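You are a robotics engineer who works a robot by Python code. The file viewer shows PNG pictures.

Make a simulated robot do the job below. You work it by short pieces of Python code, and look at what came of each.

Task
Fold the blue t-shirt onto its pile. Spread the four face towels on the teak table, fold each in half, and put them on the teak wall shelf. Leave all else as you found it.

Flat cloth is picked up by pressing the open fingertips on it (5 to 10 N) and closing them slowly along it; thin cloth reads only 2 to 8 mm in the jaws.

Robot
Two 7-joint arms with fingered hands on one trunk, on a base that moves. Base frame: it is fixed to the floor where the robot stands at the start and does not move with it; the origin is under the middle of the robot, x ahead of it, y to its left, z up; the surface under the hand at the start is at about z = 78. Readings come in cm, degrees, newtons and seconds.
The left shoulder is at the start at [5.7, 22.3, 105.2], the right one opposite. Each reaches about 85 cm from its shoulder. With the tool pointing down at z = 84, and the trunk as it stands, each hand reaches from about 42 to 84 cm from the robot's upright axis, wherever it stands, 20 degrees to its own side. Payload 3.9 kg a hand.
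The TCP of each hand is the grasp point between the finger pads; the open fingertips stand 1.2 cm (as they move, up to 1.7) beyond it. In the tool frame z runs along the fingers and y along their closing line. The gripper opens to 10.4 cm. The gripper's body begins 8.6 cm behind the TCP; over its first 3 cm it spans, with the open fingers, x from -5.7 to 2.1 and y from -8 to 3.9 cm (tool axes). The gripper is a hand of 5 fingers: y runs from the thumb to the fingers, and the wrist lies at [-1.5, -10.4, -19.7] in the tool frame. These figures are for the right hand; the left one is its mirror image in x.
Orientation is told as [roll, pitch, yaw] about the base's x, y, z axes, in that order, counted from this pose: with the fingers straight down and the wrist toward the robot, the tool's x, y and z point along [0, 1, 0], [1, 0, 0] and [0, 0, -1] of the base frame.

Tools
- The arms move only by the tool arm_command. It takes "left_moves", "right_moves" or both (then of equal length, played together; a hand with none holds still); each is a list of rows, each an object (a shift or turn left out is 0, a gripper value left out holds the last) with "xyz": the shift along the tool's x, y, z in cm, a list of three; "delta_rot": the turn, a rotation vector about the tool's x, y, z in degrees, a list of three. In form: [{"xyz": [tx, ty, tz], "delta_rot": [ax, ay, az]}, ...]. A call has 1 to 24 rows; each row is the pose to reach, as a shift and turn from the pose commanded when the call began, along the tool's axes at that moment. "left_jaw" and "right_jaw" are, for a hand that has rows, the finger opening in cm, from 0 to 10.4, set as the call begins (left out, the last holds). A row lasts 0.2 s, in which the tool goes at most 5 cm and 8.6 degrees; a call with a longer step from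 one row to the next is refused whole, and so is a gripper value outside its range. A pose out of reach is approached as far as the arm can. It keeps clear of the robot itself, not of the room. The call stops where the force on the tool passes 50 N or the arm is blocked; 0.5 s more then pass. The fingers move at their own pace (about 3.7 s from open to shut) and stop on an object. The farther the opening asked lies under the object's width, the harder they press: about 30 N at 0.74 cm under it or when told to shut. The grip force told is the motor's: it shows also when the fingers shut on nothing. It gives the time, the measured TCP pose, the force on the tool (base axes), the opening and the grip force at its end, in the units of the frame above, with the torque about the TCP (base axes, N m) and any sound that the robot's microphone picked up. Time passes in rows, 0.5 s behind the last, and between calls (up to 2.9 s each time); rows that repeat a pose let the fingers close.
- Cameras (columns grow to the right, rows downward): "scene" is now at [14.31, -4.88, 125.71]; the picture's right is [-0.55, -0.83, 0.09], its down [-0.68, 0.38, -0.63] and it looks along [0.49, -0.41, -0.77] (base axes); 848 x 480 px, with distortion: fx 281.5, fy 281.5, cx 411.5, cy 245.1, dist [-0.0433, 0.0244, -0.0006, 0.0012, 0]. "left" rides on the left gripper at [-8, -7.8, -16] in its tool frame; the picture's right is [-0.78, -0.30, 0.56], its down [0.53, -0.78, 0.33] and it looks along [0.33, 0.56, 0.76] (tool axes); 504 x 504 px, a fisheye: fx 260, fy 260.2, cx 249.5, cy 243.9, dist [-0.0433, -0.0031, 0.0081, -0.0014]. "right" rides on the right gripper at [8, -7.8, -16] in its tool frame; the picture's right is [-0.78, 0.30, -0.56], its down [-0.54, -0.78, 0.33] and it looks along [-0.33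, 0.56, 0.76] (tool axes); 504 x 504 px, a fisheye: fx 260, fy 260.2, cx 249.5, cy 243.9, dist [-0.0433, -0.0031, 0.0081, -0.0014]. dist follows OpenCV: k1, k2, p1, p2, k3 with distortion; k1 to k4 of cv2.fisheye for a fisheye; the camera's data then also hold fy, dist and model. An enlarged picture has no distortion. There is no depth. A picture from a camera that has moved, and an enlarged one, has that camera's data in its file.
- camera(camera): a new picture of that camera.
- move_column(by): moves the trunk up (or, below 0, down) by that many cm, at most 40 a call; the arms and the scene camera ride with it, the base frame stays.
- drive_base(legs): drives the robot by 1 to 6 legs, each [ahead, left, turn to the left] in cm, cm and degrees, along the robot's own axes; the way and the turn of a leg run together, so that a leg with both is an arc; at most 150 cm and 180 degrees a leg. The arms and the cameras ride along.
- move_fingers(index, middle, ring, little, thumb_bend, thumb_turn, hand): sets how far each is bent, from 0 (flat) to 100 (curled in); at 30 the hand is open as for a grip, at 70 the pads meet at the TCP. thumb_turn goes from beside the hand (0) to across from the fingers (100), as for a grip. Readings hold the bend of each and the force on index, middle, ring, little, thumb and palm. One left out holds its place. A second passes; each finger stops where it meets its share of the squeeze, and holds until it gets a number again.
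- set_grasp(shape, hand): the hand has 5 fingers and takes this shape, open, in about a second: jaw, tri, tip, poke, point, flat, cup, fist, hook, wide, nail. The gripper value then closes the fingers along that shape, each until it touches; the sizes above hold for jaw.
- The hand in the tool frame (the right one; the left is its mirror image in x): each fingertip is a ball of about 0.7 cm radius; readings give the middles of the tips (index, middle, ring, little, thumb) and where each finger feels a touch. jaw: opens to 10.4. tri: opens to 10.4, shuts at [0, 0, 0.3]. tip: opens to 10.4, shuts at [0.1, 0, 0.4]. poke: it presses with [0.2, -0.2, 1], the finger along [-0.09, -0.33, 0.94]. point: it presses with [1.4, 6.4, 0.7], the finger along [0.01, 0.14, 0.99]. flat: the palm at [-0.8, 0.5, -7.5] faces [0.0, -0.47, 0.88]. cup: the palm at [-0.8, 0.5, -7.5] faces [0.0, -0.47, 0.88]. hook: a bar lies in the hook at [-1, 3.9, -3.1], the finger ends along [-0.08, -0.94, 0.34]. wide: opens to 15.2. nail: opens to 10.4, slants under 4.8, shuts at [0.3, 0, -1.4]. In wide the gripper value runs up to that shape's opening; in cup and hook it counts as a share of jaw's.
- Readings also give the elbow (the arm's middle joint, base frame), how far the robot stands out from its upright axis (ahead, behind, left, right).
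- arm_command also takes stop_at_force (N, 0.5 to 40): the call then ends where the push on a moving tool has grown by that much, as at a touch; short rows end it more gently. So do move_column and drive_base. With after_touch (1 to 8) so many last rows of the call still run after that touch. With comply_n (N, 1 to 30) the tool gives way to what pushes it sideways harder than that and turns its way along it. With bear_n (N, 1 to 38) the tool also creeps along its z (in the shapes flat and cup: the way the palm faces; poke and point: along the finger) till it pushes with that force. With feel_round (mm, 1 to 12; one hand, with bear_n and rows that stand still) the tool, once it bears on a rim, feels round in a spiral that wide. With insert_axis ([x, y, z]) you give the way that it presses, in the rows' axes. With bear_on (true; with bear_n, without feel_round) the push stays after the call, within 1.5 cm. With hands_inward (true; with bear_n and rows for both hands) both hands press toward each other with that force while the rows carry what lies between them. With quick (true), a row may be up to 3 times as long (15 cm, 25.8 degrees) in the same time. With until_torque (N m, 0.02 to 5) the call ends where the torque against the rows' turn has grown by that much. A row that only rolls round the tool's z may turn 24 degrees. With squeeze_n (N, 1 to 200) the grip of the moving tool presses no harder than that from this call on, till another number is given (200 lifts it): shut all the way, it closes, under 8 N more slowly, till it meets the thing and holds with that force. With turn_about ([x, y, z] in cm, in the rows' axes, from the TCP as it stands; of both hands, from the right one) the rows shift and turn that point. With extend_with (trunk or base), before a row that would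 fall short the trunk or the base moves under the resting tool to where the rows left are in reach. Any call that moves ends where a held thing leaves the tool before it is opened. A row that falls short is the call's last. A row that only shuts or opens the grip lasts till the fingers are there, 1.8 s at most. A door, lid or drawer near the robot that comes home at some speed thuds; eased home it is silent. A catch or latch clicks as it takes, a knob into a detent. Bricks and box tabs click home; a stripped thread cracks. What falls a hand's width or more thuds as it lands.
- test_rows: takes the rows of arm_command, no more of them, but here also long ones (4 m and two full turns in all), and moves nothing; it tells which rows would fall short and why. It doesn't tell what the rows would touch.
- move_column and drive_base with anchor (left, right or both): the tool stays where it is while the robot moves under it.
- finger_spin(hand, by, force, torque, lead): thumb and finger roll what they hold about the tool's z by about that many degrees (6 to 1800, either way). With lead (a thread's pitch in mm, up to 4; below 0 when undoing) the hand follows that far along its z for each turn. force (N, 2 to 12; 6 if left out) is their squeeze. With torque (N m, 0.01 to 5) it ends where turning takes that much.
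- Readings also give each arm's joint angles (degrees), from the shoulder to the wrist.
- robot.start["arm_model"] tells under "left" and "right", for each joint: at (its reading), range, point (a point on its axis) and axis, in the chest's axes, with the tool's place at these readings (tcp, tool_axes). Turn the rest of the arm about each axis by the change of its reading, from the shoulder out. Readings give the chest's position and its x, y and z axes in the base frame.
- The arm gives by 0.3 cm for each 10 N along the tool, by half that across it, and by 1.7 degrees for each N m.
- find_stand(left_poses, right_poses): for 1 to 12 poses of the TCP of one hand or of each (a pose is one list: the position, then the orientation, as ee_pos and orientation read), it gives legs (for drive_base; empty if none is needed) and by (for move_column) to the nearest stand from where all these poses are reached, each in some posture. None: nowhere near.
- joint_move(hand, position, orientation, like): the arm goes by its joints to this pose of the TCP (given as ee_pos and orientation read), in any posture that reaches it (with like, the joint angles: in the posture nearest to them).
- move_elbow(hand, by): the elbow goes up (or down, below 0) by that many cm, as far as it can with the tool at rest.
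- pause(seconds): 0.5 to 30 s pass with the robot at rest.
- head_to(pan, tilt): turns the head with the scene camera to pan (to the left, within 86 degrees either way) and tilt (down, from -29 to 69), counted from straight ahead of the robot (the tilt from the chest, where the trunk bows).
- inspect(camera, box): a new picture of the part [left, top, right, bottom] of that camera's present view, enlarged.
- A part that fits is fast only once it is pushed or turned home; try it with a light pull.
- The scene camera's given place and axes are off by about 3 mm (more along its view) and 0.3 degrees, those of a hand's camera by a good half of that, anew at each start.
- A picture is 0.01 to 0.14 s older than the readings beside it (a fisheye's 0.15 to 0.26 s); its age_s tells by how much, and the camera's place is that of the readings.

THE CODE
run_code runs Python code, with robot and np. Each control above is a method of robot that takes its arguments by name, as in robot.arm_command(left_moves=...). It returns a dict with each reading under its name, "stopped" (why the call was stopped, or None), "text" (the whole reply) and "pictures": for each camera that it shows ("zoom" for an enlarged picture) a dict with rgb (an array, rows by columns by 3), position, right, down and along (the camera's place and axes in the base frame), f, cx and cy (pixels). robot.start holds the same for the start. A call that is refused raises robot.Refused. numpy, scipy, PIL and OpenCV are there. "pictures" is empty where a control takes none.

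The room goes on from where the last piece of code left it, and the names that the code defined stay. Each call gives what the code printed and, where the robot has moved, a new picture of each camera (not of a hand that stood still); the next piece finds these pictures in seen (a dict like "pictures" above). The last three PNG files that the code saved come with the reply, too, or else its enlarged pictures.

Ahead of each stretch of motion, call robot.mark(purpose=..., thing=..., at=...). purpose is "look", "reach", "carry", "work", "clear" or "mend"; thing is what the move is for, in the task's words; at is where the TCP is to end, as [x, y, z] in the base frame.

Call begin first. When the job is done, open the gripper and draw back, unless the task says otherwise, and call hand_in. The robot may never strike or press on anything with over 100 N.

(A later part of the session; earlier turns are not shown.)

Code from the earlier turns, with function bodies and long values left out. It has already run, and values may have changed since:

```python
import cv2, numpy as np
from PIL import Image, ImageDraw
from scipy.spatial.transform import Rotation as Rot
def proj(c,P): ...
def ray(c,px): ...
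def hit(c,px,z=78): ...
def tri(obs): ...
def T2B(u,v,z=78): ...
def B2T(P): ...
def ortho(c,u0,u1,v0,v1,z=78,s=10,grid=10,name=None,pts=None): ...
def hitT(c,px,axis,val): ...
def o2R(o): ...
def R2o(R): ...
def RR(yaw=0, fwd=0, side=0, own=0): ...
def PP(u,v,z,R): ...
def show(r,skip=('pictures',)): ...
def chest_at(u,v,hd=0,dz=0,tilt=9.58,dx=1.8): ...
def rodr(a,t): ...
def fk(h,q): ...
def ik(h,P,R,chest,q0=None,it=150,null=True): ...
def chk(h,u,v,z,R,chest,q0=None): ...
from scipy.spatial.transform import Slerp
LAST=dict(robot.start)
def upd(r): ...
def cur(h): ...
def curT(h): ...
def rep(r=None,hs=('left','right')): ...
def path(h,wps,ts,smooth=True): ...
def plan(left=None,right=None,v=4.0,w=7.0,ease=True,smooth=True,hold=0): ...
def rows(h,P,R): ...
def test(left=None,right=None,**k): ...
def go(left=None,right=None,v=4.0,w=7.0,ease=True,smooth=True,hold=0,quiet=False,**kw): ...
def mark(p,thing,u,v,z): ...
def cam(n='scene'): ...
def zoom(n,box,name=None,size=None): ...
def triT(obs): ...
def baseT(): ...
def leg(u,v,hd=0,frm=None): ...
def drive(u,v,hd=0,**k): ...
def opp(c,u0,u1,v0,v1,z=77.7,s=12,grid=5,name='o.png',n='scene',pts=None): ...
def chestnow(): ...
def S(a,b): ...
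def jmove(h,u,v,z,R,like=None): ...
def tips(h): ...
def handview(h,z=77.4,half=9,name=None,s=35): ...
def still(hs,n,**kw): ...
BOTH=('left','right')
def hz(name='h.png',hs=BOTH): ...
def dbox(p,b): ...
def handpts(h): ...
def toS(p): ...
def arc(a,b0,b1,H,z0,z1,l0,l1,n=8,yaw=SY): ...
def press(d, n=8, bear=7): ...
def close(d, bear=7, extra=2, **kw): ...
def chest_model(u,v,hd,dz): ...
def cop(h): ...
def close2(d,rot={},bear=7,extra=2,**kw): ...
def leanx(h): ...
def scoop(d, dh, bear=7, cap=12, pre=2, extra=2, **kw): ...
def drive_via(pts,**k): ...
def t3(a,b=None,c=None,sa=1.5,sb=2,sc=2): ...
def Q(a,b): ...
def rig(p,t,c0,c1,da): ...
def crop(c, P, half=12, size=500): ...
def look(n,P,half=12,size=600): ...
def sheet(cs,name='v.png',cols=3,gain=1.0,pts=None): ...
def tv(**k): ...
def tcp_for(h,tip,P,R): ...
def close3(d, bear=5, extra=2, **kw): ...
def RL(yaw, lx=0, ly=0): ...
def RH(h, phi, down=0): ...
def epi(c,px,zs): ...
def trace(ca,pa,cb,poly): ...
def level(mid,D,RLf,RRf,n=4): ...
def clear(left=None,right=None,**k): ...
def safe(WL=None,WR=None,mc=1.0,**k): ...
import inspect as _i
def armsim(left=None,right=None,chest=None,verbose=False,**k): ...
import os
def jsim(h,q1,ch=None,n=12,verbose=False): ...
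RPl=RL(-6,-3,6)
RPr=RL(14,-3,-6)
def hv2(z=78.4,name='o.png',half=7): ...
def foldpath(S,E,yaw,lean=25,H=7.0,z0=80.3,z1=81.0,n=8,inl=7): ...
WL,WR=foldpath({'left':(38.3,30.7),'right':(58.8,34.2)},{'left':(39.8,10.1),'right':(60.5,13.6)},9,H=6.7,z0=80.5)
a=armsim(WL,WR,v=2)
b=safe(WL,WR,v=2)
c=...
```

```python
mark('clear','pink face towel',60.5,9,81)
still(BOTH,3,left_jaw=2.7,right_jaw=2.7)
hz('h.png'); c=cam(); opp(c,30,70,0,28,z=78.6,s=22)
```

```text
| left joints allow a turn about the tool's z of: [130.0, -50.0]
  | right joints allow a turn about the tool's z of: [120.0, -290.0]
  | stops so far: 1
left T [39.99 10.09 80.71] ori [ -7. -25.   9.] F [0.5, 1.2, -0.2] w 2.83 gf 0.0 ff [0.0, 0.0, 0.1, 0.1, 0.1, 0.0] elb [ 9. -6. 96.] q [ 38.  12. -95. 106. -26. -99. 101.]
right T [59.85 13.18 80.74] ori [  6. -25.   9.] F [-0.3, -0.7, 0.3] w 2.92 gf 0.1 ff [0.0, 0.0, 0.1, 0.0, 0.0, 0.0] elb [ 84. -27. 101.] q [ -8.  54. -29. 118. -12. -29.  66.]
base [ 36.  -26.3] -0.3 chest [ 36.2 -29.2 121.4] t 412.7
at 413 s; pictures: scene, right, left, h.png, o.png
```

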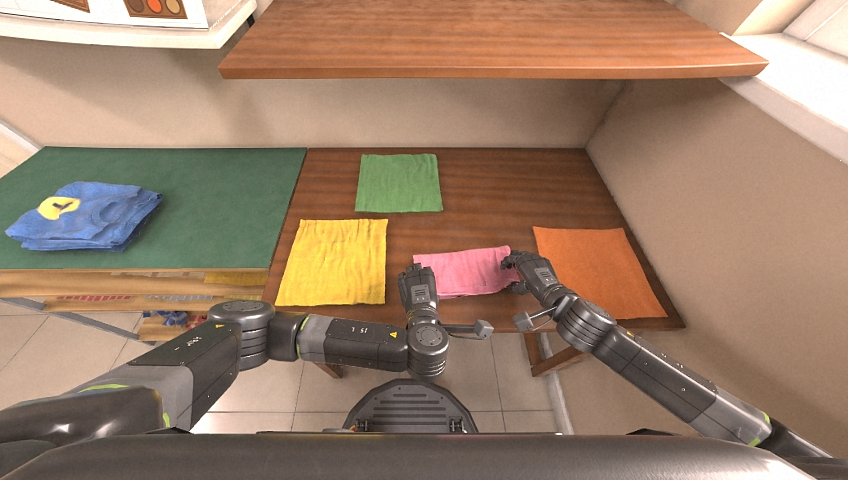

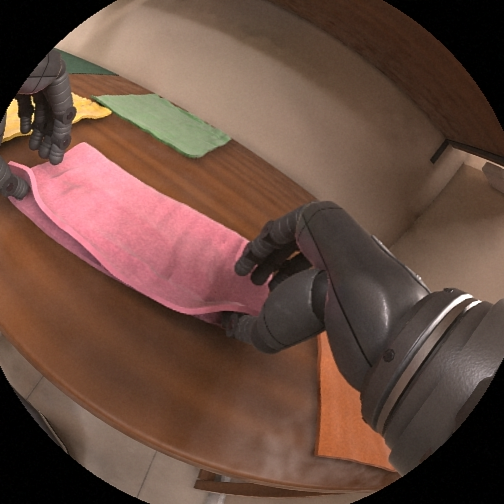

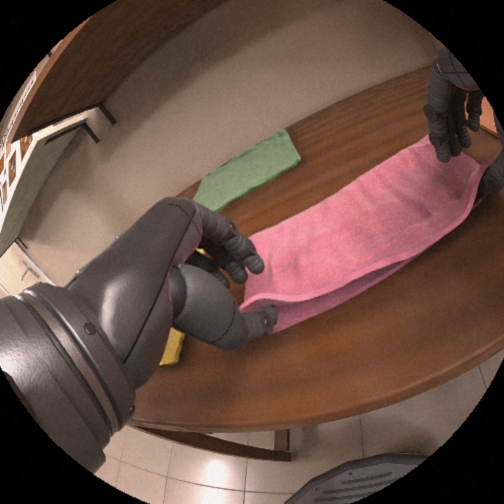

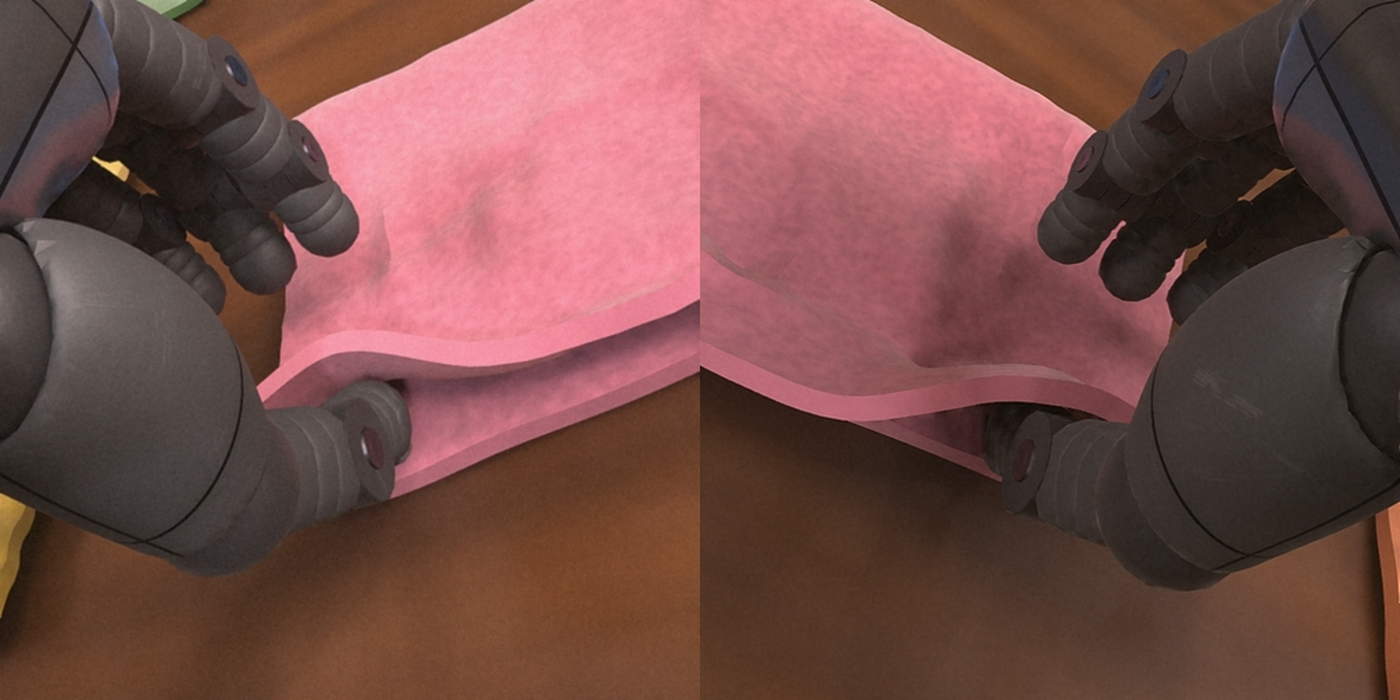

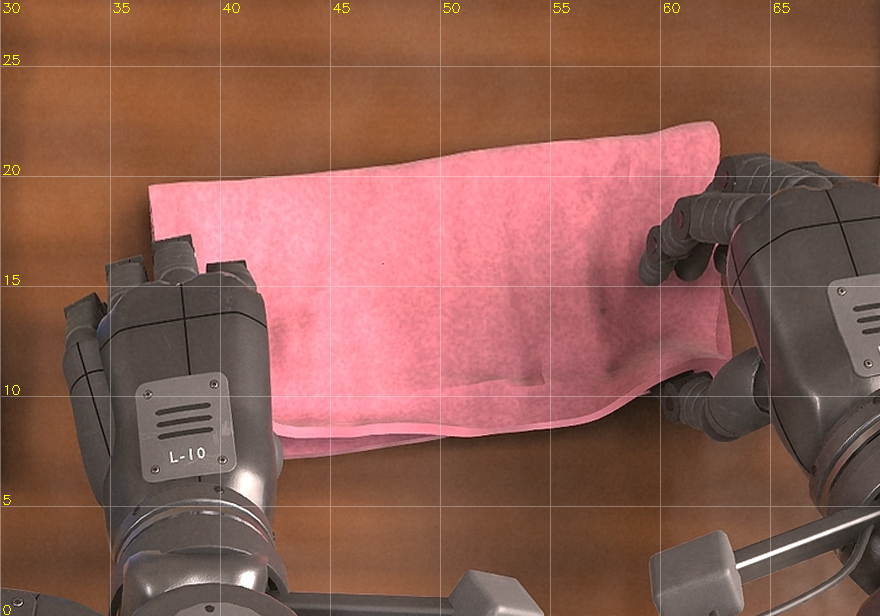

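```python
Rl,Rr=cur('left')[1],cur('right')[1]
RPl=RL(1,-3,6); RPr=RL(9,-3,-6)
WL=[[40.2,7.2,81.0,Rl],[40.1,7.0,83.5,RR(4,17,7)],[39.7,12.5,84.5,RR(2,6,6)],[39.3,18.2,83,RPl]]
WR=[[60.4,9.8,81.0,Rr],[60.5,9.6,83.5,RR(10,17,-7)],[60.3,15,84.5,RR(9,6,-6)],[60.2,20.6,83,RPr]]
a=armsim(WL,WR,v=2.5); b=safe(WL,WR,v=2.5); print(a,b)
if a>1.5 and b:
    mark('reach','pink face towel',60.2,20.6,79.5)
    go(WL,WR,v=2.5,left_jaw=3.3,right_jaw=3.3)
    hv2(z=78.8); c=cam(); opp(c,30,70,0,28,z=78.7,s=22,name='o2.png'); print(tips('left').round(1)[[0,1,4]],tips('right').round(1)[[0,1,4]])
```

```text
left arm {} end elb [  7.  -1. 100.] q [ 49.  15. -74.  98.  19. -83.  78.] marg 32
right arm {'sill': (5.2, 3, 0)} end elb [ 83. -13. 103.] q [ 32.  50. -46. 104.  43. -59.  35.] marg 40
left {}
right {}
N 9 ['every row is in reach']
5.2 True
  | left joints allow a turn about the tool's z of: [190.0, -120.0]
  | right joints allow a turn about the tool's z of: [80.0, -180.0]
  | stops so far: 1
left T [38.92 18.26 82.93] ori [-6.  3.  1.] F [0.0, -0.1, 0.2] w 3.31 gf 0.0 ff [0.1, 0.1, 0.0, 0.0, 0.1, 0.0] elb [  7.  -1. 100.] q [ 49.  16. -74.  99.  18. -84.  78.]
right T [60.89 21.08 82.81] ori [6. 3. 9.] F [-0.2, -0.6, 0.1] w 3.33 gf 0.1 ff [0.0, 0.0, 0.0, 0.1, 0.1, 0.1] elb [ 83. -13. 103.] q [ 32.  51. -45. 103.  44. -59.  34.]
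base [ 36.  -26.3] -0.3 chest [ 36.1 -29.1 121.3] t 415.7
[[39.5 20.6 82.5]
 [37.7 20.6 82.3]
 [38.9 15.9 82.7]] [[59.9 23.2 82.4]
 [61.6 23.6 82.2]
 [61.2 18.6 82.6]]
at 416 s; pictures: scene, right, left, o.png, o2.png
```

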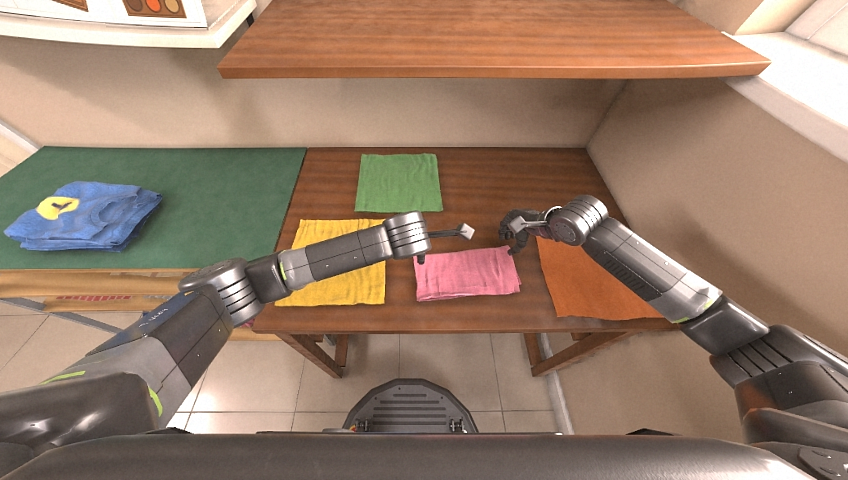

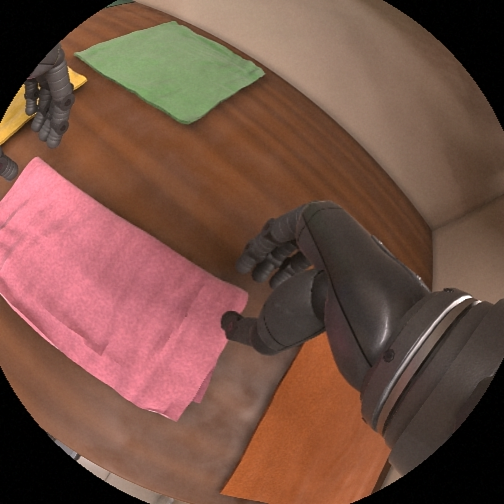

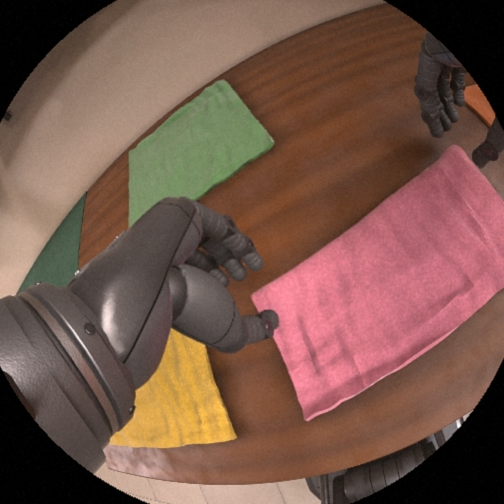

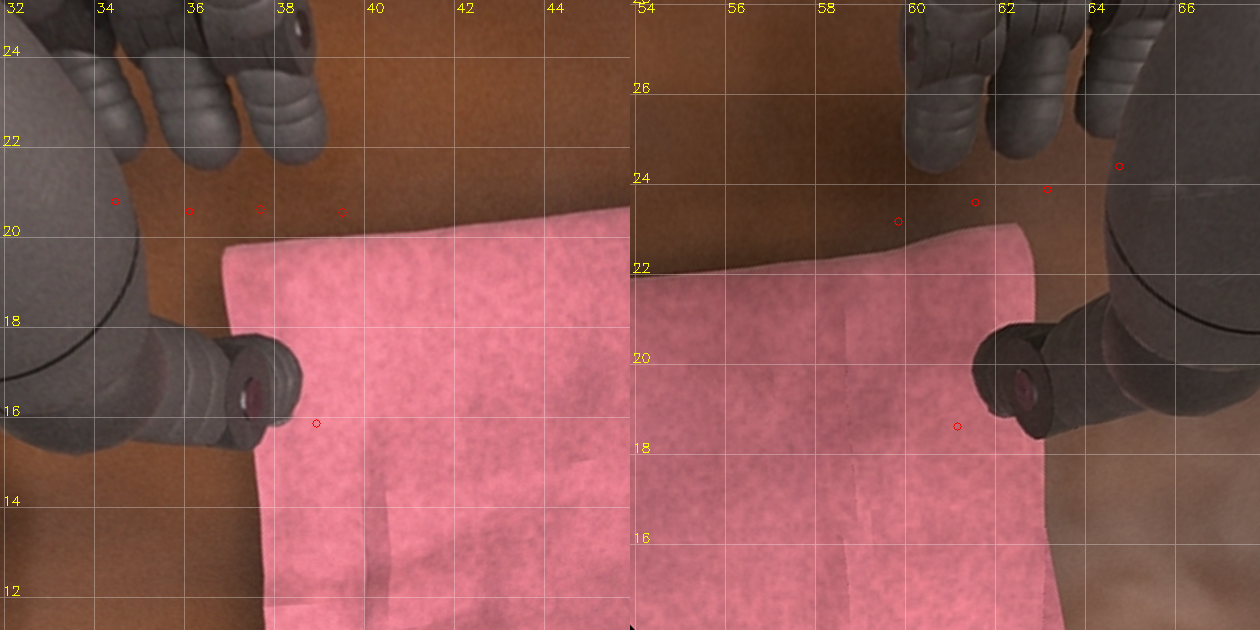

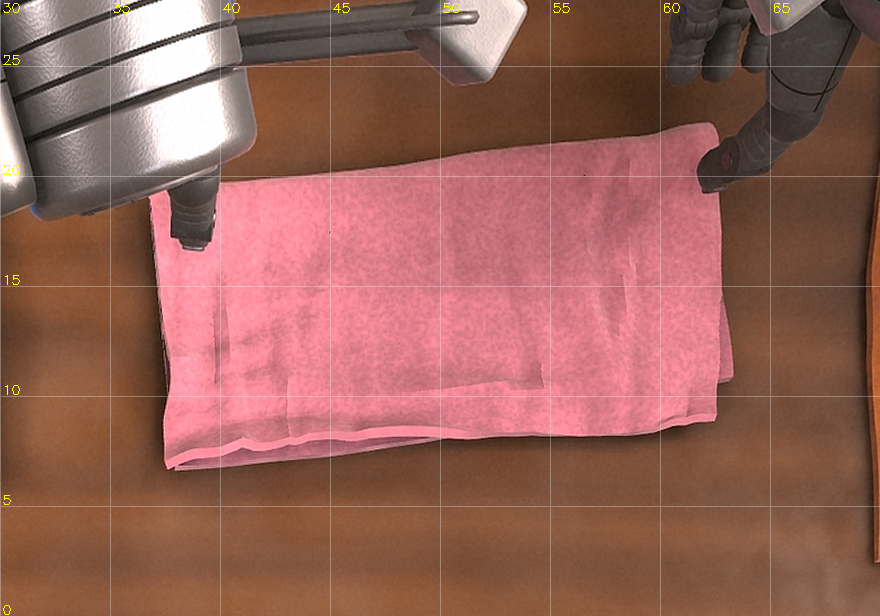

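```python
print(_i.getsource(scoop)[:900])
RPl=RL(1,-4,6); RPr=RL(9,-4,-6)
go([[39.6,18.3,80.5,RPl]],[[60.2,20.9,80.5,RPr]],v=2,quiet=True)
press({'left':[0,0],'right':[0,0]},7,7)
print(tips('left').round(2)[[0,1,4]],tips('right').round(2)[[0,1,4]]); hz('h2.png')
scoop({'left':-1,'right':-1},{'left':0.5,'right':0.5},cap=8,pre=0)
hz('h.png'); c=cam(); opp(c,30,70,0,28,z=78.7,s=22)
```

```text
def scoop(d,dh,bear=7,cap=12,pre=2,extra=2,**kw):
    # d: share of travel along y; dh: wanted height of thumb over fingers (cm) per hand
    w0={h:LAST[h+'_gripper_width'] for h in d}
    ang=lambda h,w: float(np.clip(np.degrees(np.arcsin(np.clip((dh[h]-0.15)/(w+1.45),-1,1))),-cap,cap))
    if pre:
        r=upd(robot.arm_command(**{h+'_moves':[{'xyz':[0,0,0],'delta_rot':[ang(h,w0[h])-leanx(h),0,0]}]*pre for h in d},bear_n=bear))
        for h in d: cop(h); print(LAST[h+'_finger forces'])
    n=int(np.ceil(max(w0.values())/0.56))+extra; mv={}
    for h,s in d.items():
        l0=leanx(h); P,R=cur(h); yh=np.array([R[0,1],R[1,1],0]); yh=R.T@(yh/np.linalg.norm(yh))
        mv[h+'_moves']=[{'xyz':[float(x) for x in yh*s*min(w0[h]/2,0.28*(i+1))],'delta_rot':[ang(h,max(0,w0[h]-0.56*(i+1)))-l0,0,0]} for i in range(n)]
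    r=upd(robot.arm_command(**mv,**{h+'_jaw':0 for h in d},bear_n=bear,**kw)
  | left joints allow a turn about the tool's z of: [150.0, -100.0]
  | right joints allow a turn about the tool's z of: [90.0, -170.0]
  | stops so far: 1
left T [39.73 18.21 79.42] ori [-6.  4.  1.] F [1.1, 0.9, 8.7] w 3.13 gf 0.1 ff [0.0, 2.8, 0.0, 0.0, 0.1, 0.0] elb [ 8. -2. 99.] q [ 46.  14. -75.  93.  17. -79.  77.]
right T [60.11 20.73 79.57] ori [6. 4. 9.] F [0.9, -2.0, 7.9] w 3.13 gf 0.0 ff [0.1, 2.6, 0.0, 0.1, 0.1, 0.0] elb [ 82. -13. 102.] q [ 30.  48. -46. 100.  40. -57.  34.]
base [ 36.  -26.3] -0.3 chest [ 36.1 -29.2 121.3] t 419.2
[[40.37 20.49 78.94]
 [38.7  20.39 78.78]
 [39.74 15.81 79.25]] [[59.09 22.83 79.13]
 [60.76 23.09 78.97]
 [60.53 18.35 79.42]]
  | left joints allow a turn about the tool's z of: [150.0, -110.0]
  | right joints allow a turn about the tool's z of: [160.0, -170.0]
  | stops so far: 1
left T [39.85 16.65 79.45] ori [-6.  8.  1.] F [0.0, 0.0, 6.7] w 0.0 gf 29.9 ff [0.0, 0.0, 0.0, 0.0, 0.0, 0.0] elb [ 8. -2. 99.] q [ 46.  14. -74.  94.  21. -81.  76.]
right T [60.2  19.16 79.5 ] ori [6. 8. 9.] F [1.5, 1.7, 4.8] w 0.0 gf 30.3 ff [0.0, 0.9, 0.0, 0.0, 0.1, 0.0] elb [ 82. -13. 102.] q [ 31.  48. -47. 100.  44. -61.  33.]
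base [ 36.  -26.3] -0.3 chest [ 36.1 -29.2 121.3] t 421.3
at 422 s; pictures: scene, right, left, h2.png, h.png, o.png
```

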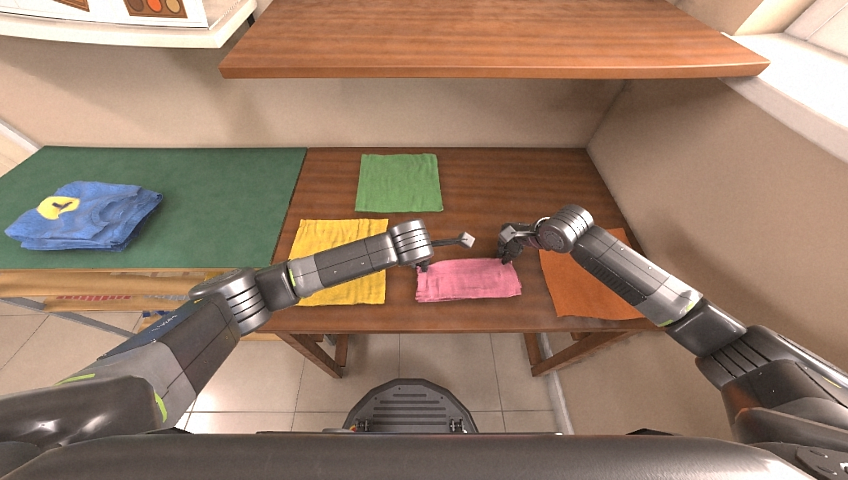

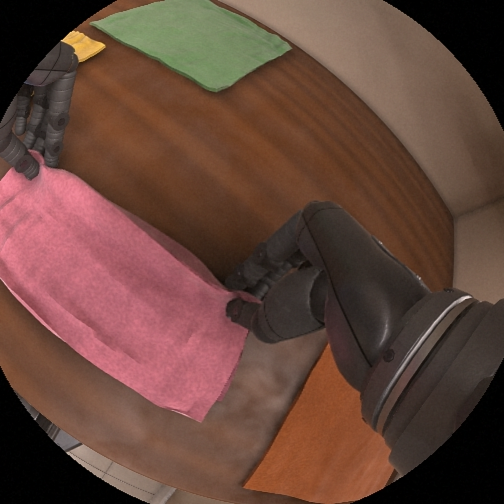

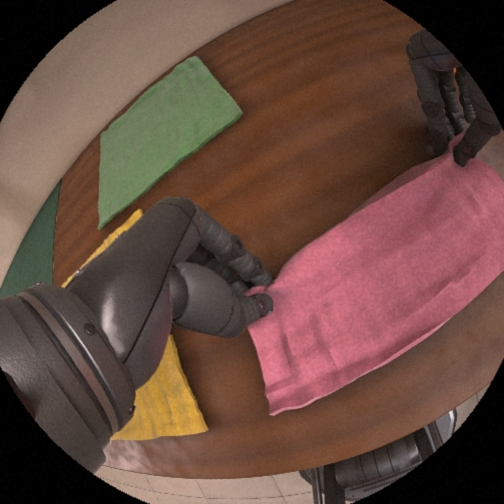

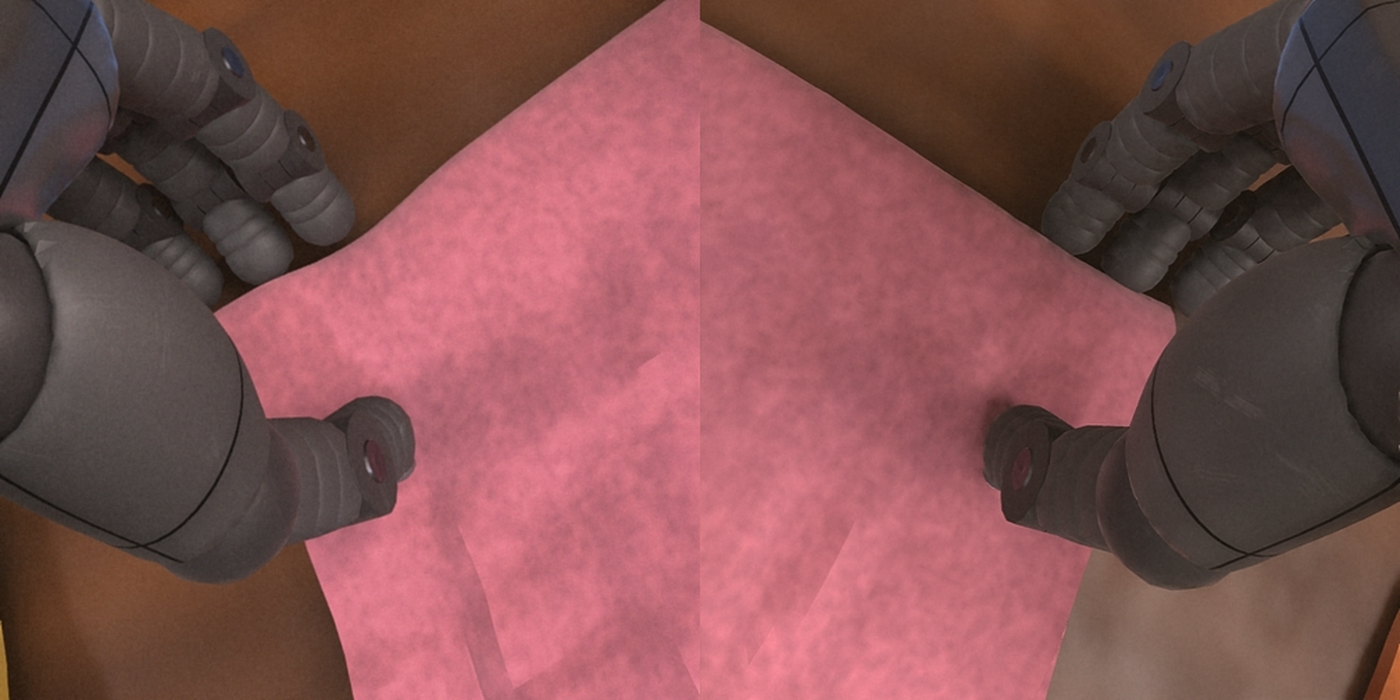

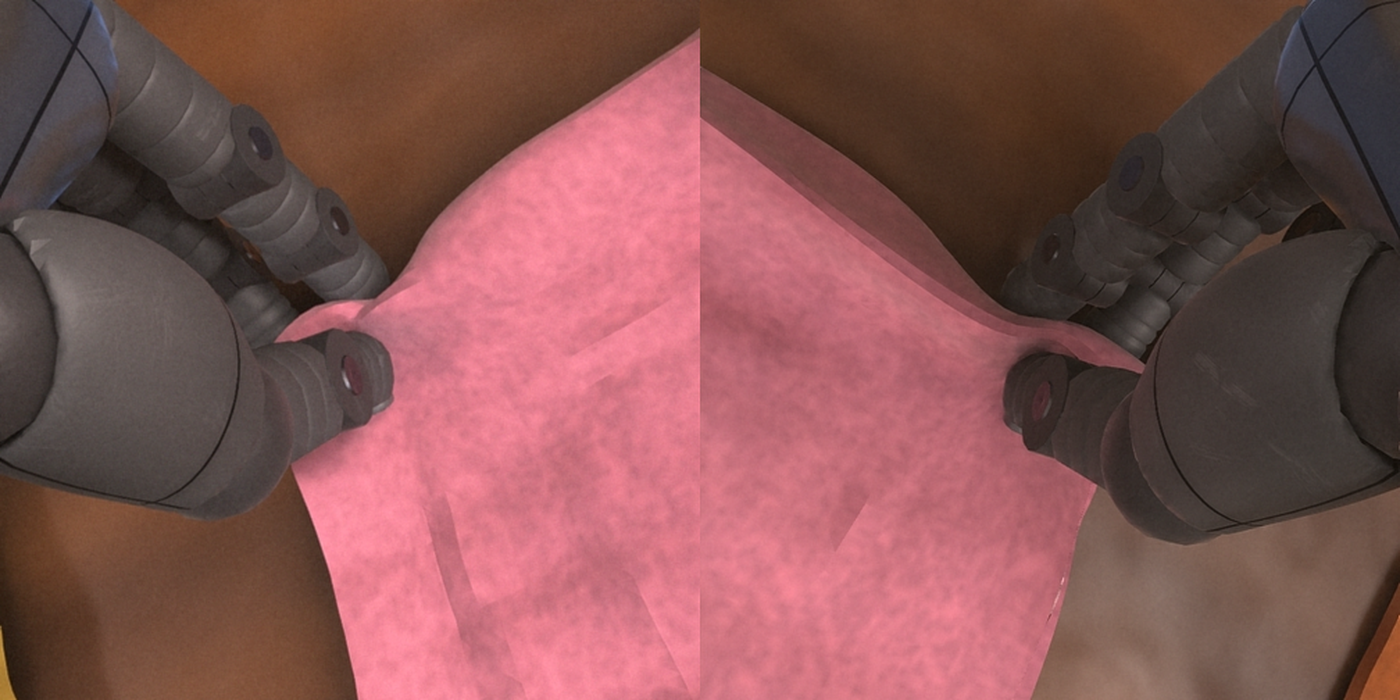

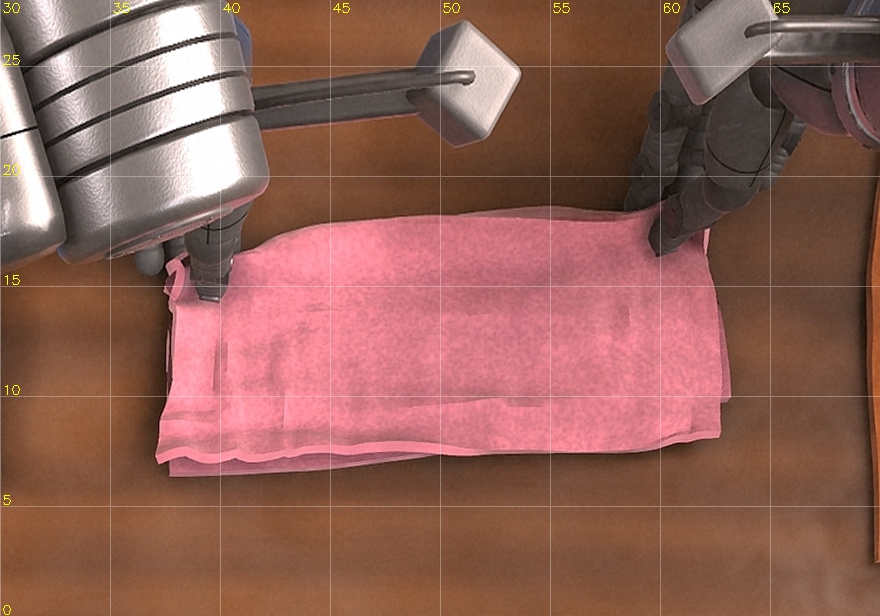

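```python
print(LAST['trunk travel left (down, up)'])
def chtop(u,v,hd=0): return chest_at(u,v,hd,21.5,tilt=0.5,dx=-2.7)
for lean in (40,50,60):
    print('lean',lean)
    chk('left',39.7,21,131.5,RR(-3,lean,7),chtop(36,-26.3),LAST['left_joint angles']); chk('right',60.2,21,131.5,RR(3,lean,-7),chtop(36,-26.3),LAST['right_joint angles'])
for lean in (25,35,45):
    print('end lean',lean)
    chk('left',39.7,57.5,122.6,RR(-3,lean,7),chtop(37,-16),[70,20,-60,60,20,-80,80]); chk('right',60.2,57.5,122.6,RR(3,lean,-7),chtop(37,-16),[70,20,-60,60,20,-80,80])
```

```text
[-32.8, 6.3]
lean 40
left (39.7, 21, 131.5) err 0.0 0.0 q [ 107.   15.  -81.  117.   32. -101.   93.] elb [  7.   6. 136.] wr [ 37.   0. 140.] marg 14
right (60.2, 21, 131.5) err 0.0 0.0 q [ 83.  68. -52. 133.  43. -74.  65.] elb [ 88. -11. 127.] wr [ 63.   0. 140.] marg 11
lean 50
left (39.7, 21, 131.5) err 0.0 0.0 q [  62.   -4.  -49.  120.  -21. -104.   44.] elb [ 18.   4. 113.] wr [ 37.  -1. 136.] marg 11
right (60.2, 21, 131.5) err 0.0 0.0 q [ 67.  67. -42. 138.  26. -72.  68.] elb [ 88. -12. 123.] wr [ 63.  -1. 136.] marg 6
lean 60
left (39.7, 21, 131.5) err 0.0 0.0 q [ 52.  -7. -50. 122. -36. -91.  40.] elb [ 19.   1. 108.] wr [ 38.  -1. 132.] marg 16
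right (60.2, 21, 131.5) err 0.0 0.0 q [ 42.  54. -20. 142.  10. -71.  58.] elb [ 85. -11. 114.] wr [ 62.  -1. 132.] marg 2
end lean 25
left (39.7, 57.5, 122.6) err 0.0 0.0 q [ 88.  -1. -63.  48.  29. -59.  51.] elb [ 17.  18. 127.] wr [ 36.  40. 136.] marg 22
right (60.2, 57.5, 122.6) err 0.0 0.0 q [ 80.  30. -51.  64.  44. -57.  28.] elb [ 74.  14. 123.] wr [ 64.  40. 136.] marg 53
end lean 35
left (39.7, 57.5, 122.6) err 0.0 0.0 q [ 82.   2. -61.  58.  13. -58.  59.] elb [ 15.  18. 123.] wr [ 36.  38. 132.] marg 25
right (60.2, 57.5, 122.6) err 0.0 0.0 q [ 73.  32. -47.  73.  32. -50.  35.] elb [ 75.  13. 120.] wr [ 63.  38. 132.] marg 55
end lean 45
left (39.7, 57.5, 122.6) err 0.0 0.0 q [ 75.   2. -58.  64.  -5. -56.  64.] elb [ 15.  17. 120.] wr [ 37.  36. 129.] marg 25
right (60.2, 57.5, 122.6) err 0.0 0.0 q [ 64.  31. -40.  79.  17. -44.  41.] elb [ 75.  12. 116.] wr [ 63.  36. 129.] marg 54
at 422 s; pictures: none, as the robot has not moved
```

```python
def liftpath(uc,D,v1,z1,lean,v0=None,inl=7):
    WL=[];WR=[]; pl,pr=curT('left'),curT('right')
    for f,z,ln in ((0.1,pl[2]+4,0),(0.6,pl[2]+14,0.4*lean),(1,(pl[2]+z1)/2+8,0.8*lean),(1,z1,lean)):
        WL.append([pl[0]+(uc-D/2-pl[0])*f,pl[1]+(v1-pl[1])*f,z,RR(-3,ln,inl)]); WR.append([pr[0]+(uc+D/2-pr[0])*f,pr[1]+(v1-pr[1])*f,z,RR(3,ln,-inl)])
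    return WL,WR
for uc in (49.5,45):
  for lean in (45,55):
    print(uc,lean); WL,WR=liftpath(uc,20.4,22,125.5,lean); armsim(WL,WR,v=3.5); clear(WL,WR,v=3.5)
WL,WR=liftpath(47,20.4,22,125.5,50); armsim(None,WR,v=3.5,verbose=True); test(WL,WR,v=3.5)
```

```text
49.5 45
left arm {} end elb [ 11.   7. 117.] q [  82.    8.  -61.  118.    4. -107.   67.] marg 8
right arm {} end elb [ 84.  -7. 112.] q [ 59.  53. -25. 134.  31. -81.  52.] marg 10
left {}
right {}
49.5 55
left arm {} end elb [ 10.   7. 116.] q [  79.    9.  -66.  120.   -9. -105.   68.] marg 10
right arm {} end elb [ 84.  -9. 109.] q [ 49.  53. -23. 138.  17. -74.  56.] marg 6
left {}
right {}
45 45
left arm {} end elb [  6.   6. 117.] q [  81.   16.  -59.  123.    8. -106.   67.] marg 9
right arm {} end elb [ 80.  -3. 111.] q [ 62.  42. -29. 134.  24. -90.  51.] marg 10
left {}
right {}
45 55
left arm {} end elb [  6.   6. 115.] q [  78.   17.  -64.  126.   -6. -103.   68.] marg 12
right arm {} end elb [ 80.  -5. 108.] q [ 54.  42. -29. 138.  10. -83.  53.] marg 6
left {}
right {}
right 0 [ 82.4 -13.8 102.5] [ 29.  50. -45. 104.  40. -60.  38.] 0.0
right 1 [ 82.9 -14.6 102.6] [ 27.  51. -43. 108.  35. -60.  44.] 0.0
right 2 [ 83.4 -15.3 102.8] [ 26.  52. -41. 113.  31. -59.  48.] 0.0
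right 3 [ 83.7 -15.8 103. ] [ 25.  53. -40. 117.  25. -59.  52.] 0.0
right 4 [ 83.8 -16.1 103. ] [ 24.  53. -38. 122.  20. -60.  55.] 0.0
right 5 [ 83.9 -16.1 103.1] [ 24.  53. -36. 126.  15. -61.  58.] 0.0
right 6 [ 83.9 -15.6 103.4] [ 25.  53. -35. 129.  14. -63.  58.] 0.0
right 7 [ 83.8 -14.8 103.7] [ 28.  53. -33. 132.  12. -66.  59.] 0.0
right 8 [ 83.6 -13.9 104. ] [ 30.  52. -32. 134.  11. -68.  59.] 0.0
right 9 [ 83.4 -12.9 104.4] [ 33.  52. -31. 136.  11. -70.  59.] 0.0
right 10 [ 83.3 -11.8 105.1] [ 37.  51. -30. 137.  12. -72.  58.] 0.0
right 11 [ 83.1 -10.4 106. ] [ 41.  51. -29. 138.  14. -75.  57.] 0.0
right 12 [ 82.8  -9.1 107. ] [ 45.  50. -28. 138.  16. -77.  56.] 0.0
right 13 [ 82.5  -7.9 107.9] [ 49.  49. -28. 138.  18. -79.  55.] 0.0
right 14 [ 82.1  -6.7 108.9] [ 53.  48. -27. 137.  19. -81.  54.] 0.0
right 15 [ 81.7  -5.6 109.9] [ 56.  47. -27. 137.  20. -83.  53.] 0.0
right arm {} end elb [ 82.  -6. 110.] q [ 56.  47. -27. 137.  20. -83.  53.] marg 7
N 16 ['every row is in reach']
at 422 s; pictures: scene
```

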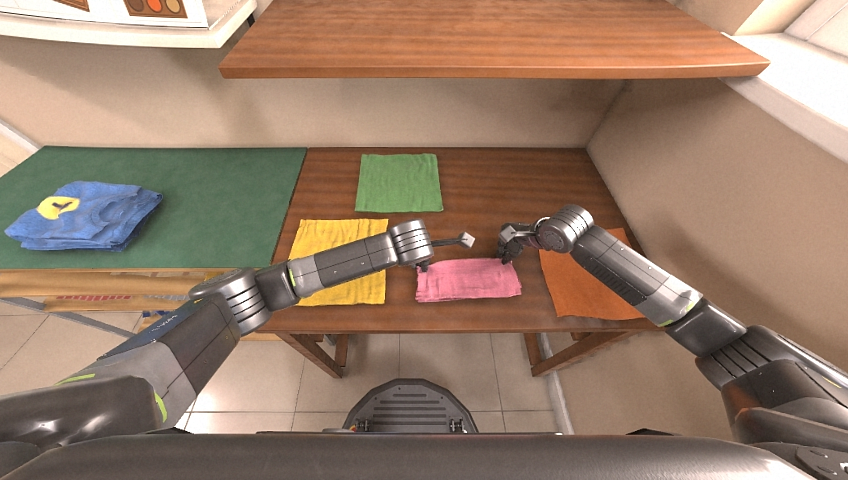

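```python
WL,WR=liftpath(49.5,20.3,22,125.5,48)
mark('carry','pink face towel',60,57.5,122.6)
r=go(WL[:2],WR[:2],v=2.5)
hz('h2.png')
if not r['stopped'] and min(LAST['left_finger_force'],LAST['right_finger_force'])>22:
    r=go(WL[2:],WR[2:],v=3.5)
    if not r['stopped']:
        r=upd(robot.move_column(by=6)); rep(r)
hz('h.png'); print(LAST['stands out'],LAST['chest axes'])
```

```text
| left joints allow a turn about the tool's z of: [80.0, -40.0]
  | right joints allow a turn about the tool's z of: [70.0, -230.0]
  | stops so far: 1
left T [39.53 19.81 93.14] ori [ -6. -19.  -1.] F [-0.5, 0.1, -0.7] w 0.0 gf 30.3 ff [0.1, 0.0, 0.0, 0.0, 0.1, 0.0] elb [  6.   0. 102.] q [ 52.  17. -75. 113.   0. -89.  80.]
right T [60.   20.78 93.17] ori [  6. -19.   1.] F [0.1, 0.5, 0.1] w 0.0 gf 13.3 ff [0.0, 0.1, 0.0, 0.1, 0.0, 0.0] elb [ 85. -17. 104.] q [ 22.  55. -34. 124.  18. -59.  56.]
base [ 36.  -26.3] -0.3 chest [ 36.1 -29.1 121.4] t 423.6
[51.0, 35.0, 36.0, 57.0] [[0.9184, -0.3954, -0.0165], [0.3955, 0.9185, 0.0013], [0.0146, -0.0077, 0.9999]]
at 426 s; pictures: scene, right, left, h2.png, h.png
```

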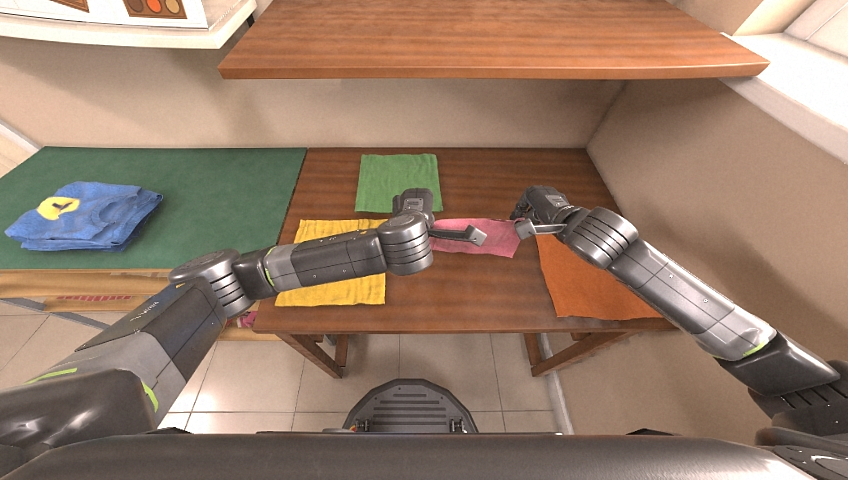

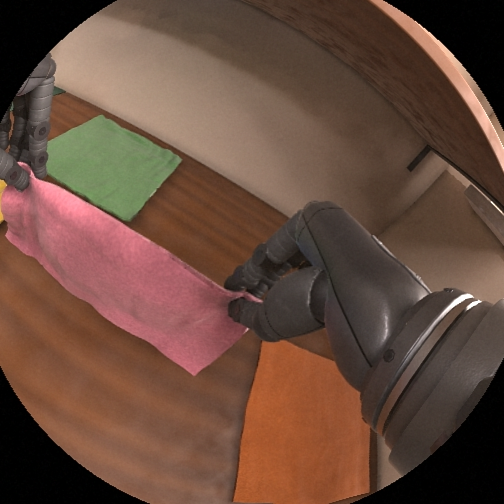

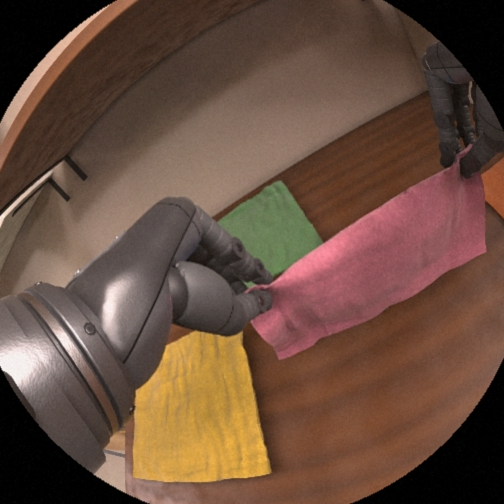

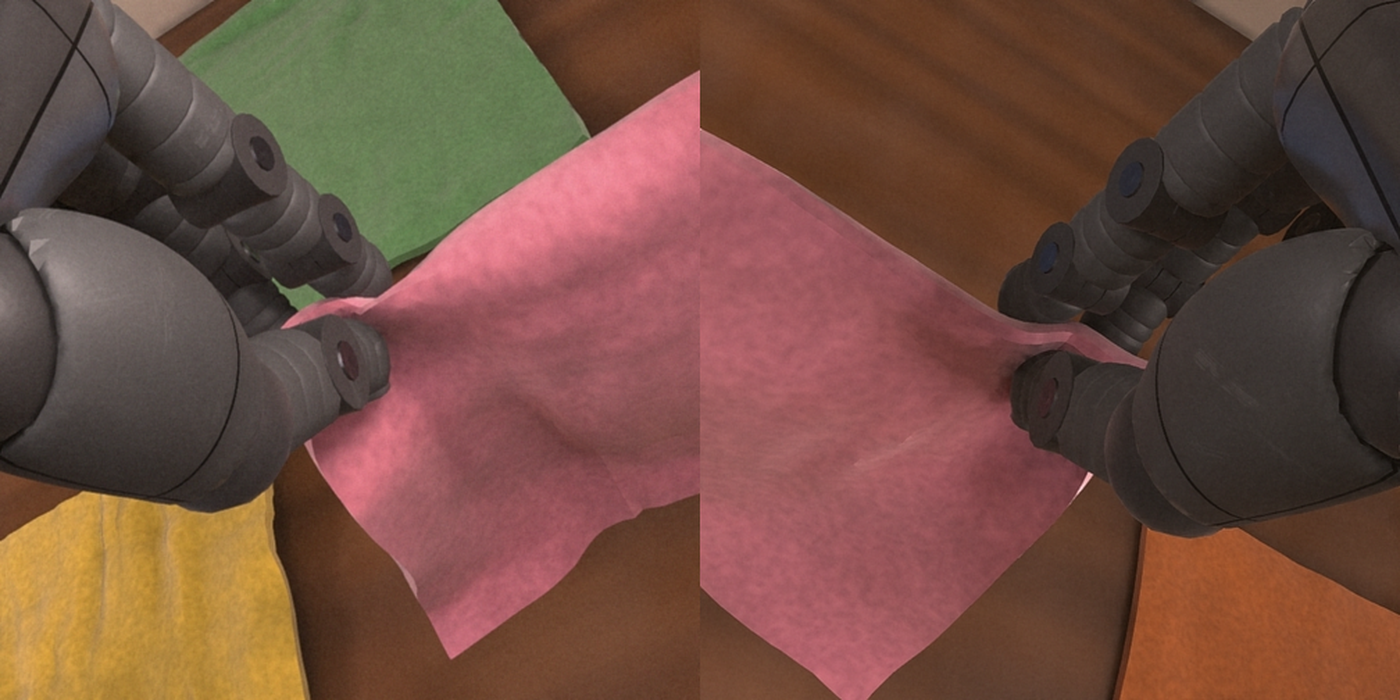

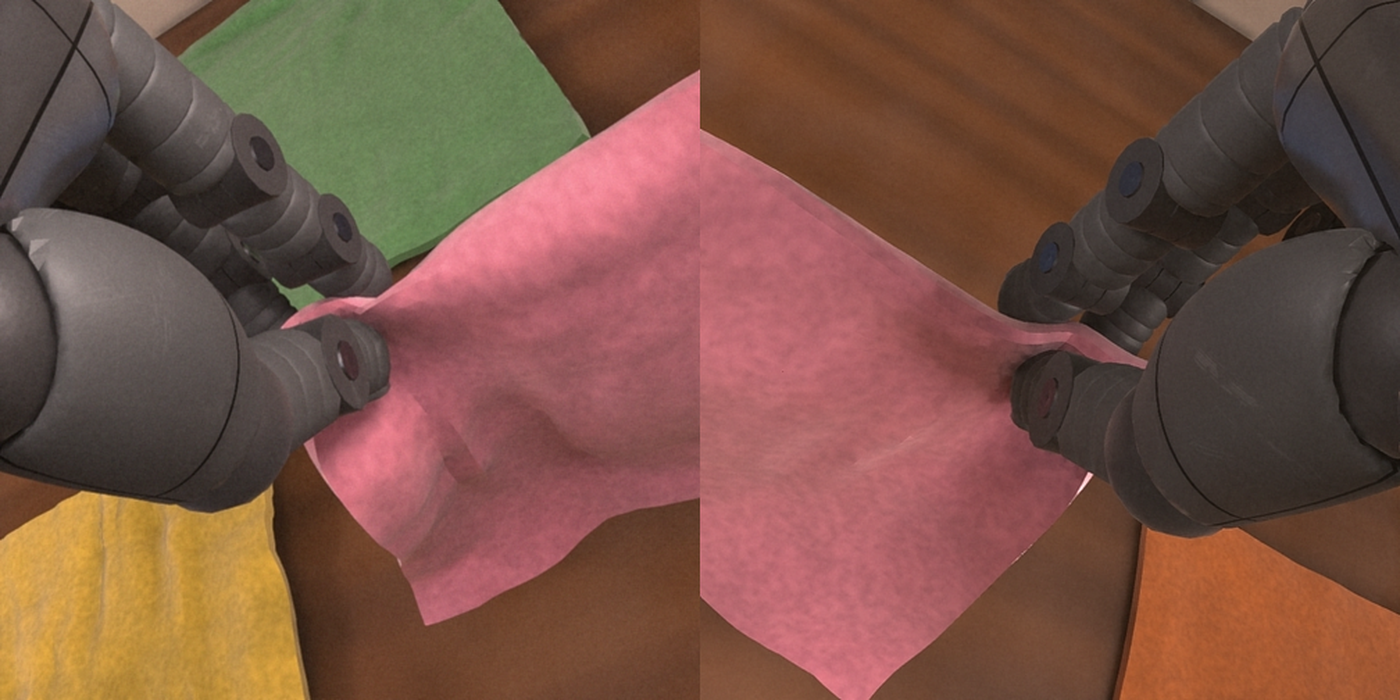

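```python
r=go(WL[2:],WR[2:],v=3.2)
if not r['stopped']:
    r=upd(robot.move_column(by=6)); rep(r)
hz('h.png'); print(LAST['stands out'])
```

```text
| left joints allow a turn about the tool's z of: [260.0, -10.0]
  | right joints allow a turn about the tool's z of: [40.0, -240.0]
  | stops so far: 1
left T [ 39.26  22.01 125.48] ori [ -7. -48.   3.] F [0.9, 1.5, -0.8] w 0.0 gf 30.2 ff [0.1, 0.0, 0.0, 0.0, 0.0, 0.2] elb [ 11.   7. 116.] q [  81.    9.  -62.  119.    0. -107.   67.]
right T [ 59.41  21.96 125.4 ] ori [  7. -48.  -3.] F [0.2, -0.6, -0.2] w 0.0 gf 13.1 ff [0.1, 0.0, 0.0, 0.0, 0.0, 0.1] elb [ 84.  -7. 111.] q [ 56.  52. -24. 136.  27. -80.  52.]
base [ 36.  -26.3] -0.3 chest [ 36.1 -29.  121.3] t 429.6
  | stops so far: 1
left T [ 39.31  22.05 131.46] ori [ -7. -48.   3.] F [0.6, 1.4, -0.6] w 0.0 gf 30.1 ff [0.0, 0.1, 0.0, 0.0, 0.0, 0.0] elb [ 20.   2. 111.] q [  57.   -9.  -42.  119.  -23. -100.   36.]
right T [ 59.49  21.95 131.41] ori [  7. -48.  -3.] F [-0.2, -0.2, 0.1] w 0.0 gf 13.4 ff [0.1, 0.0, 0.0, 0.0, 0.1, 0.0] elb [ 80.  -6. 113.] q [ 50.  41. -15. 135.  24. -85.  41.]
base [ 36.  -26.3] -0.3 chest [ 36.2 -29.5 127.4] t 431.2
[51.0, 30.0, 28.0, 51.0]
at 432 s; pictures: scene, right, left, h.png
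```

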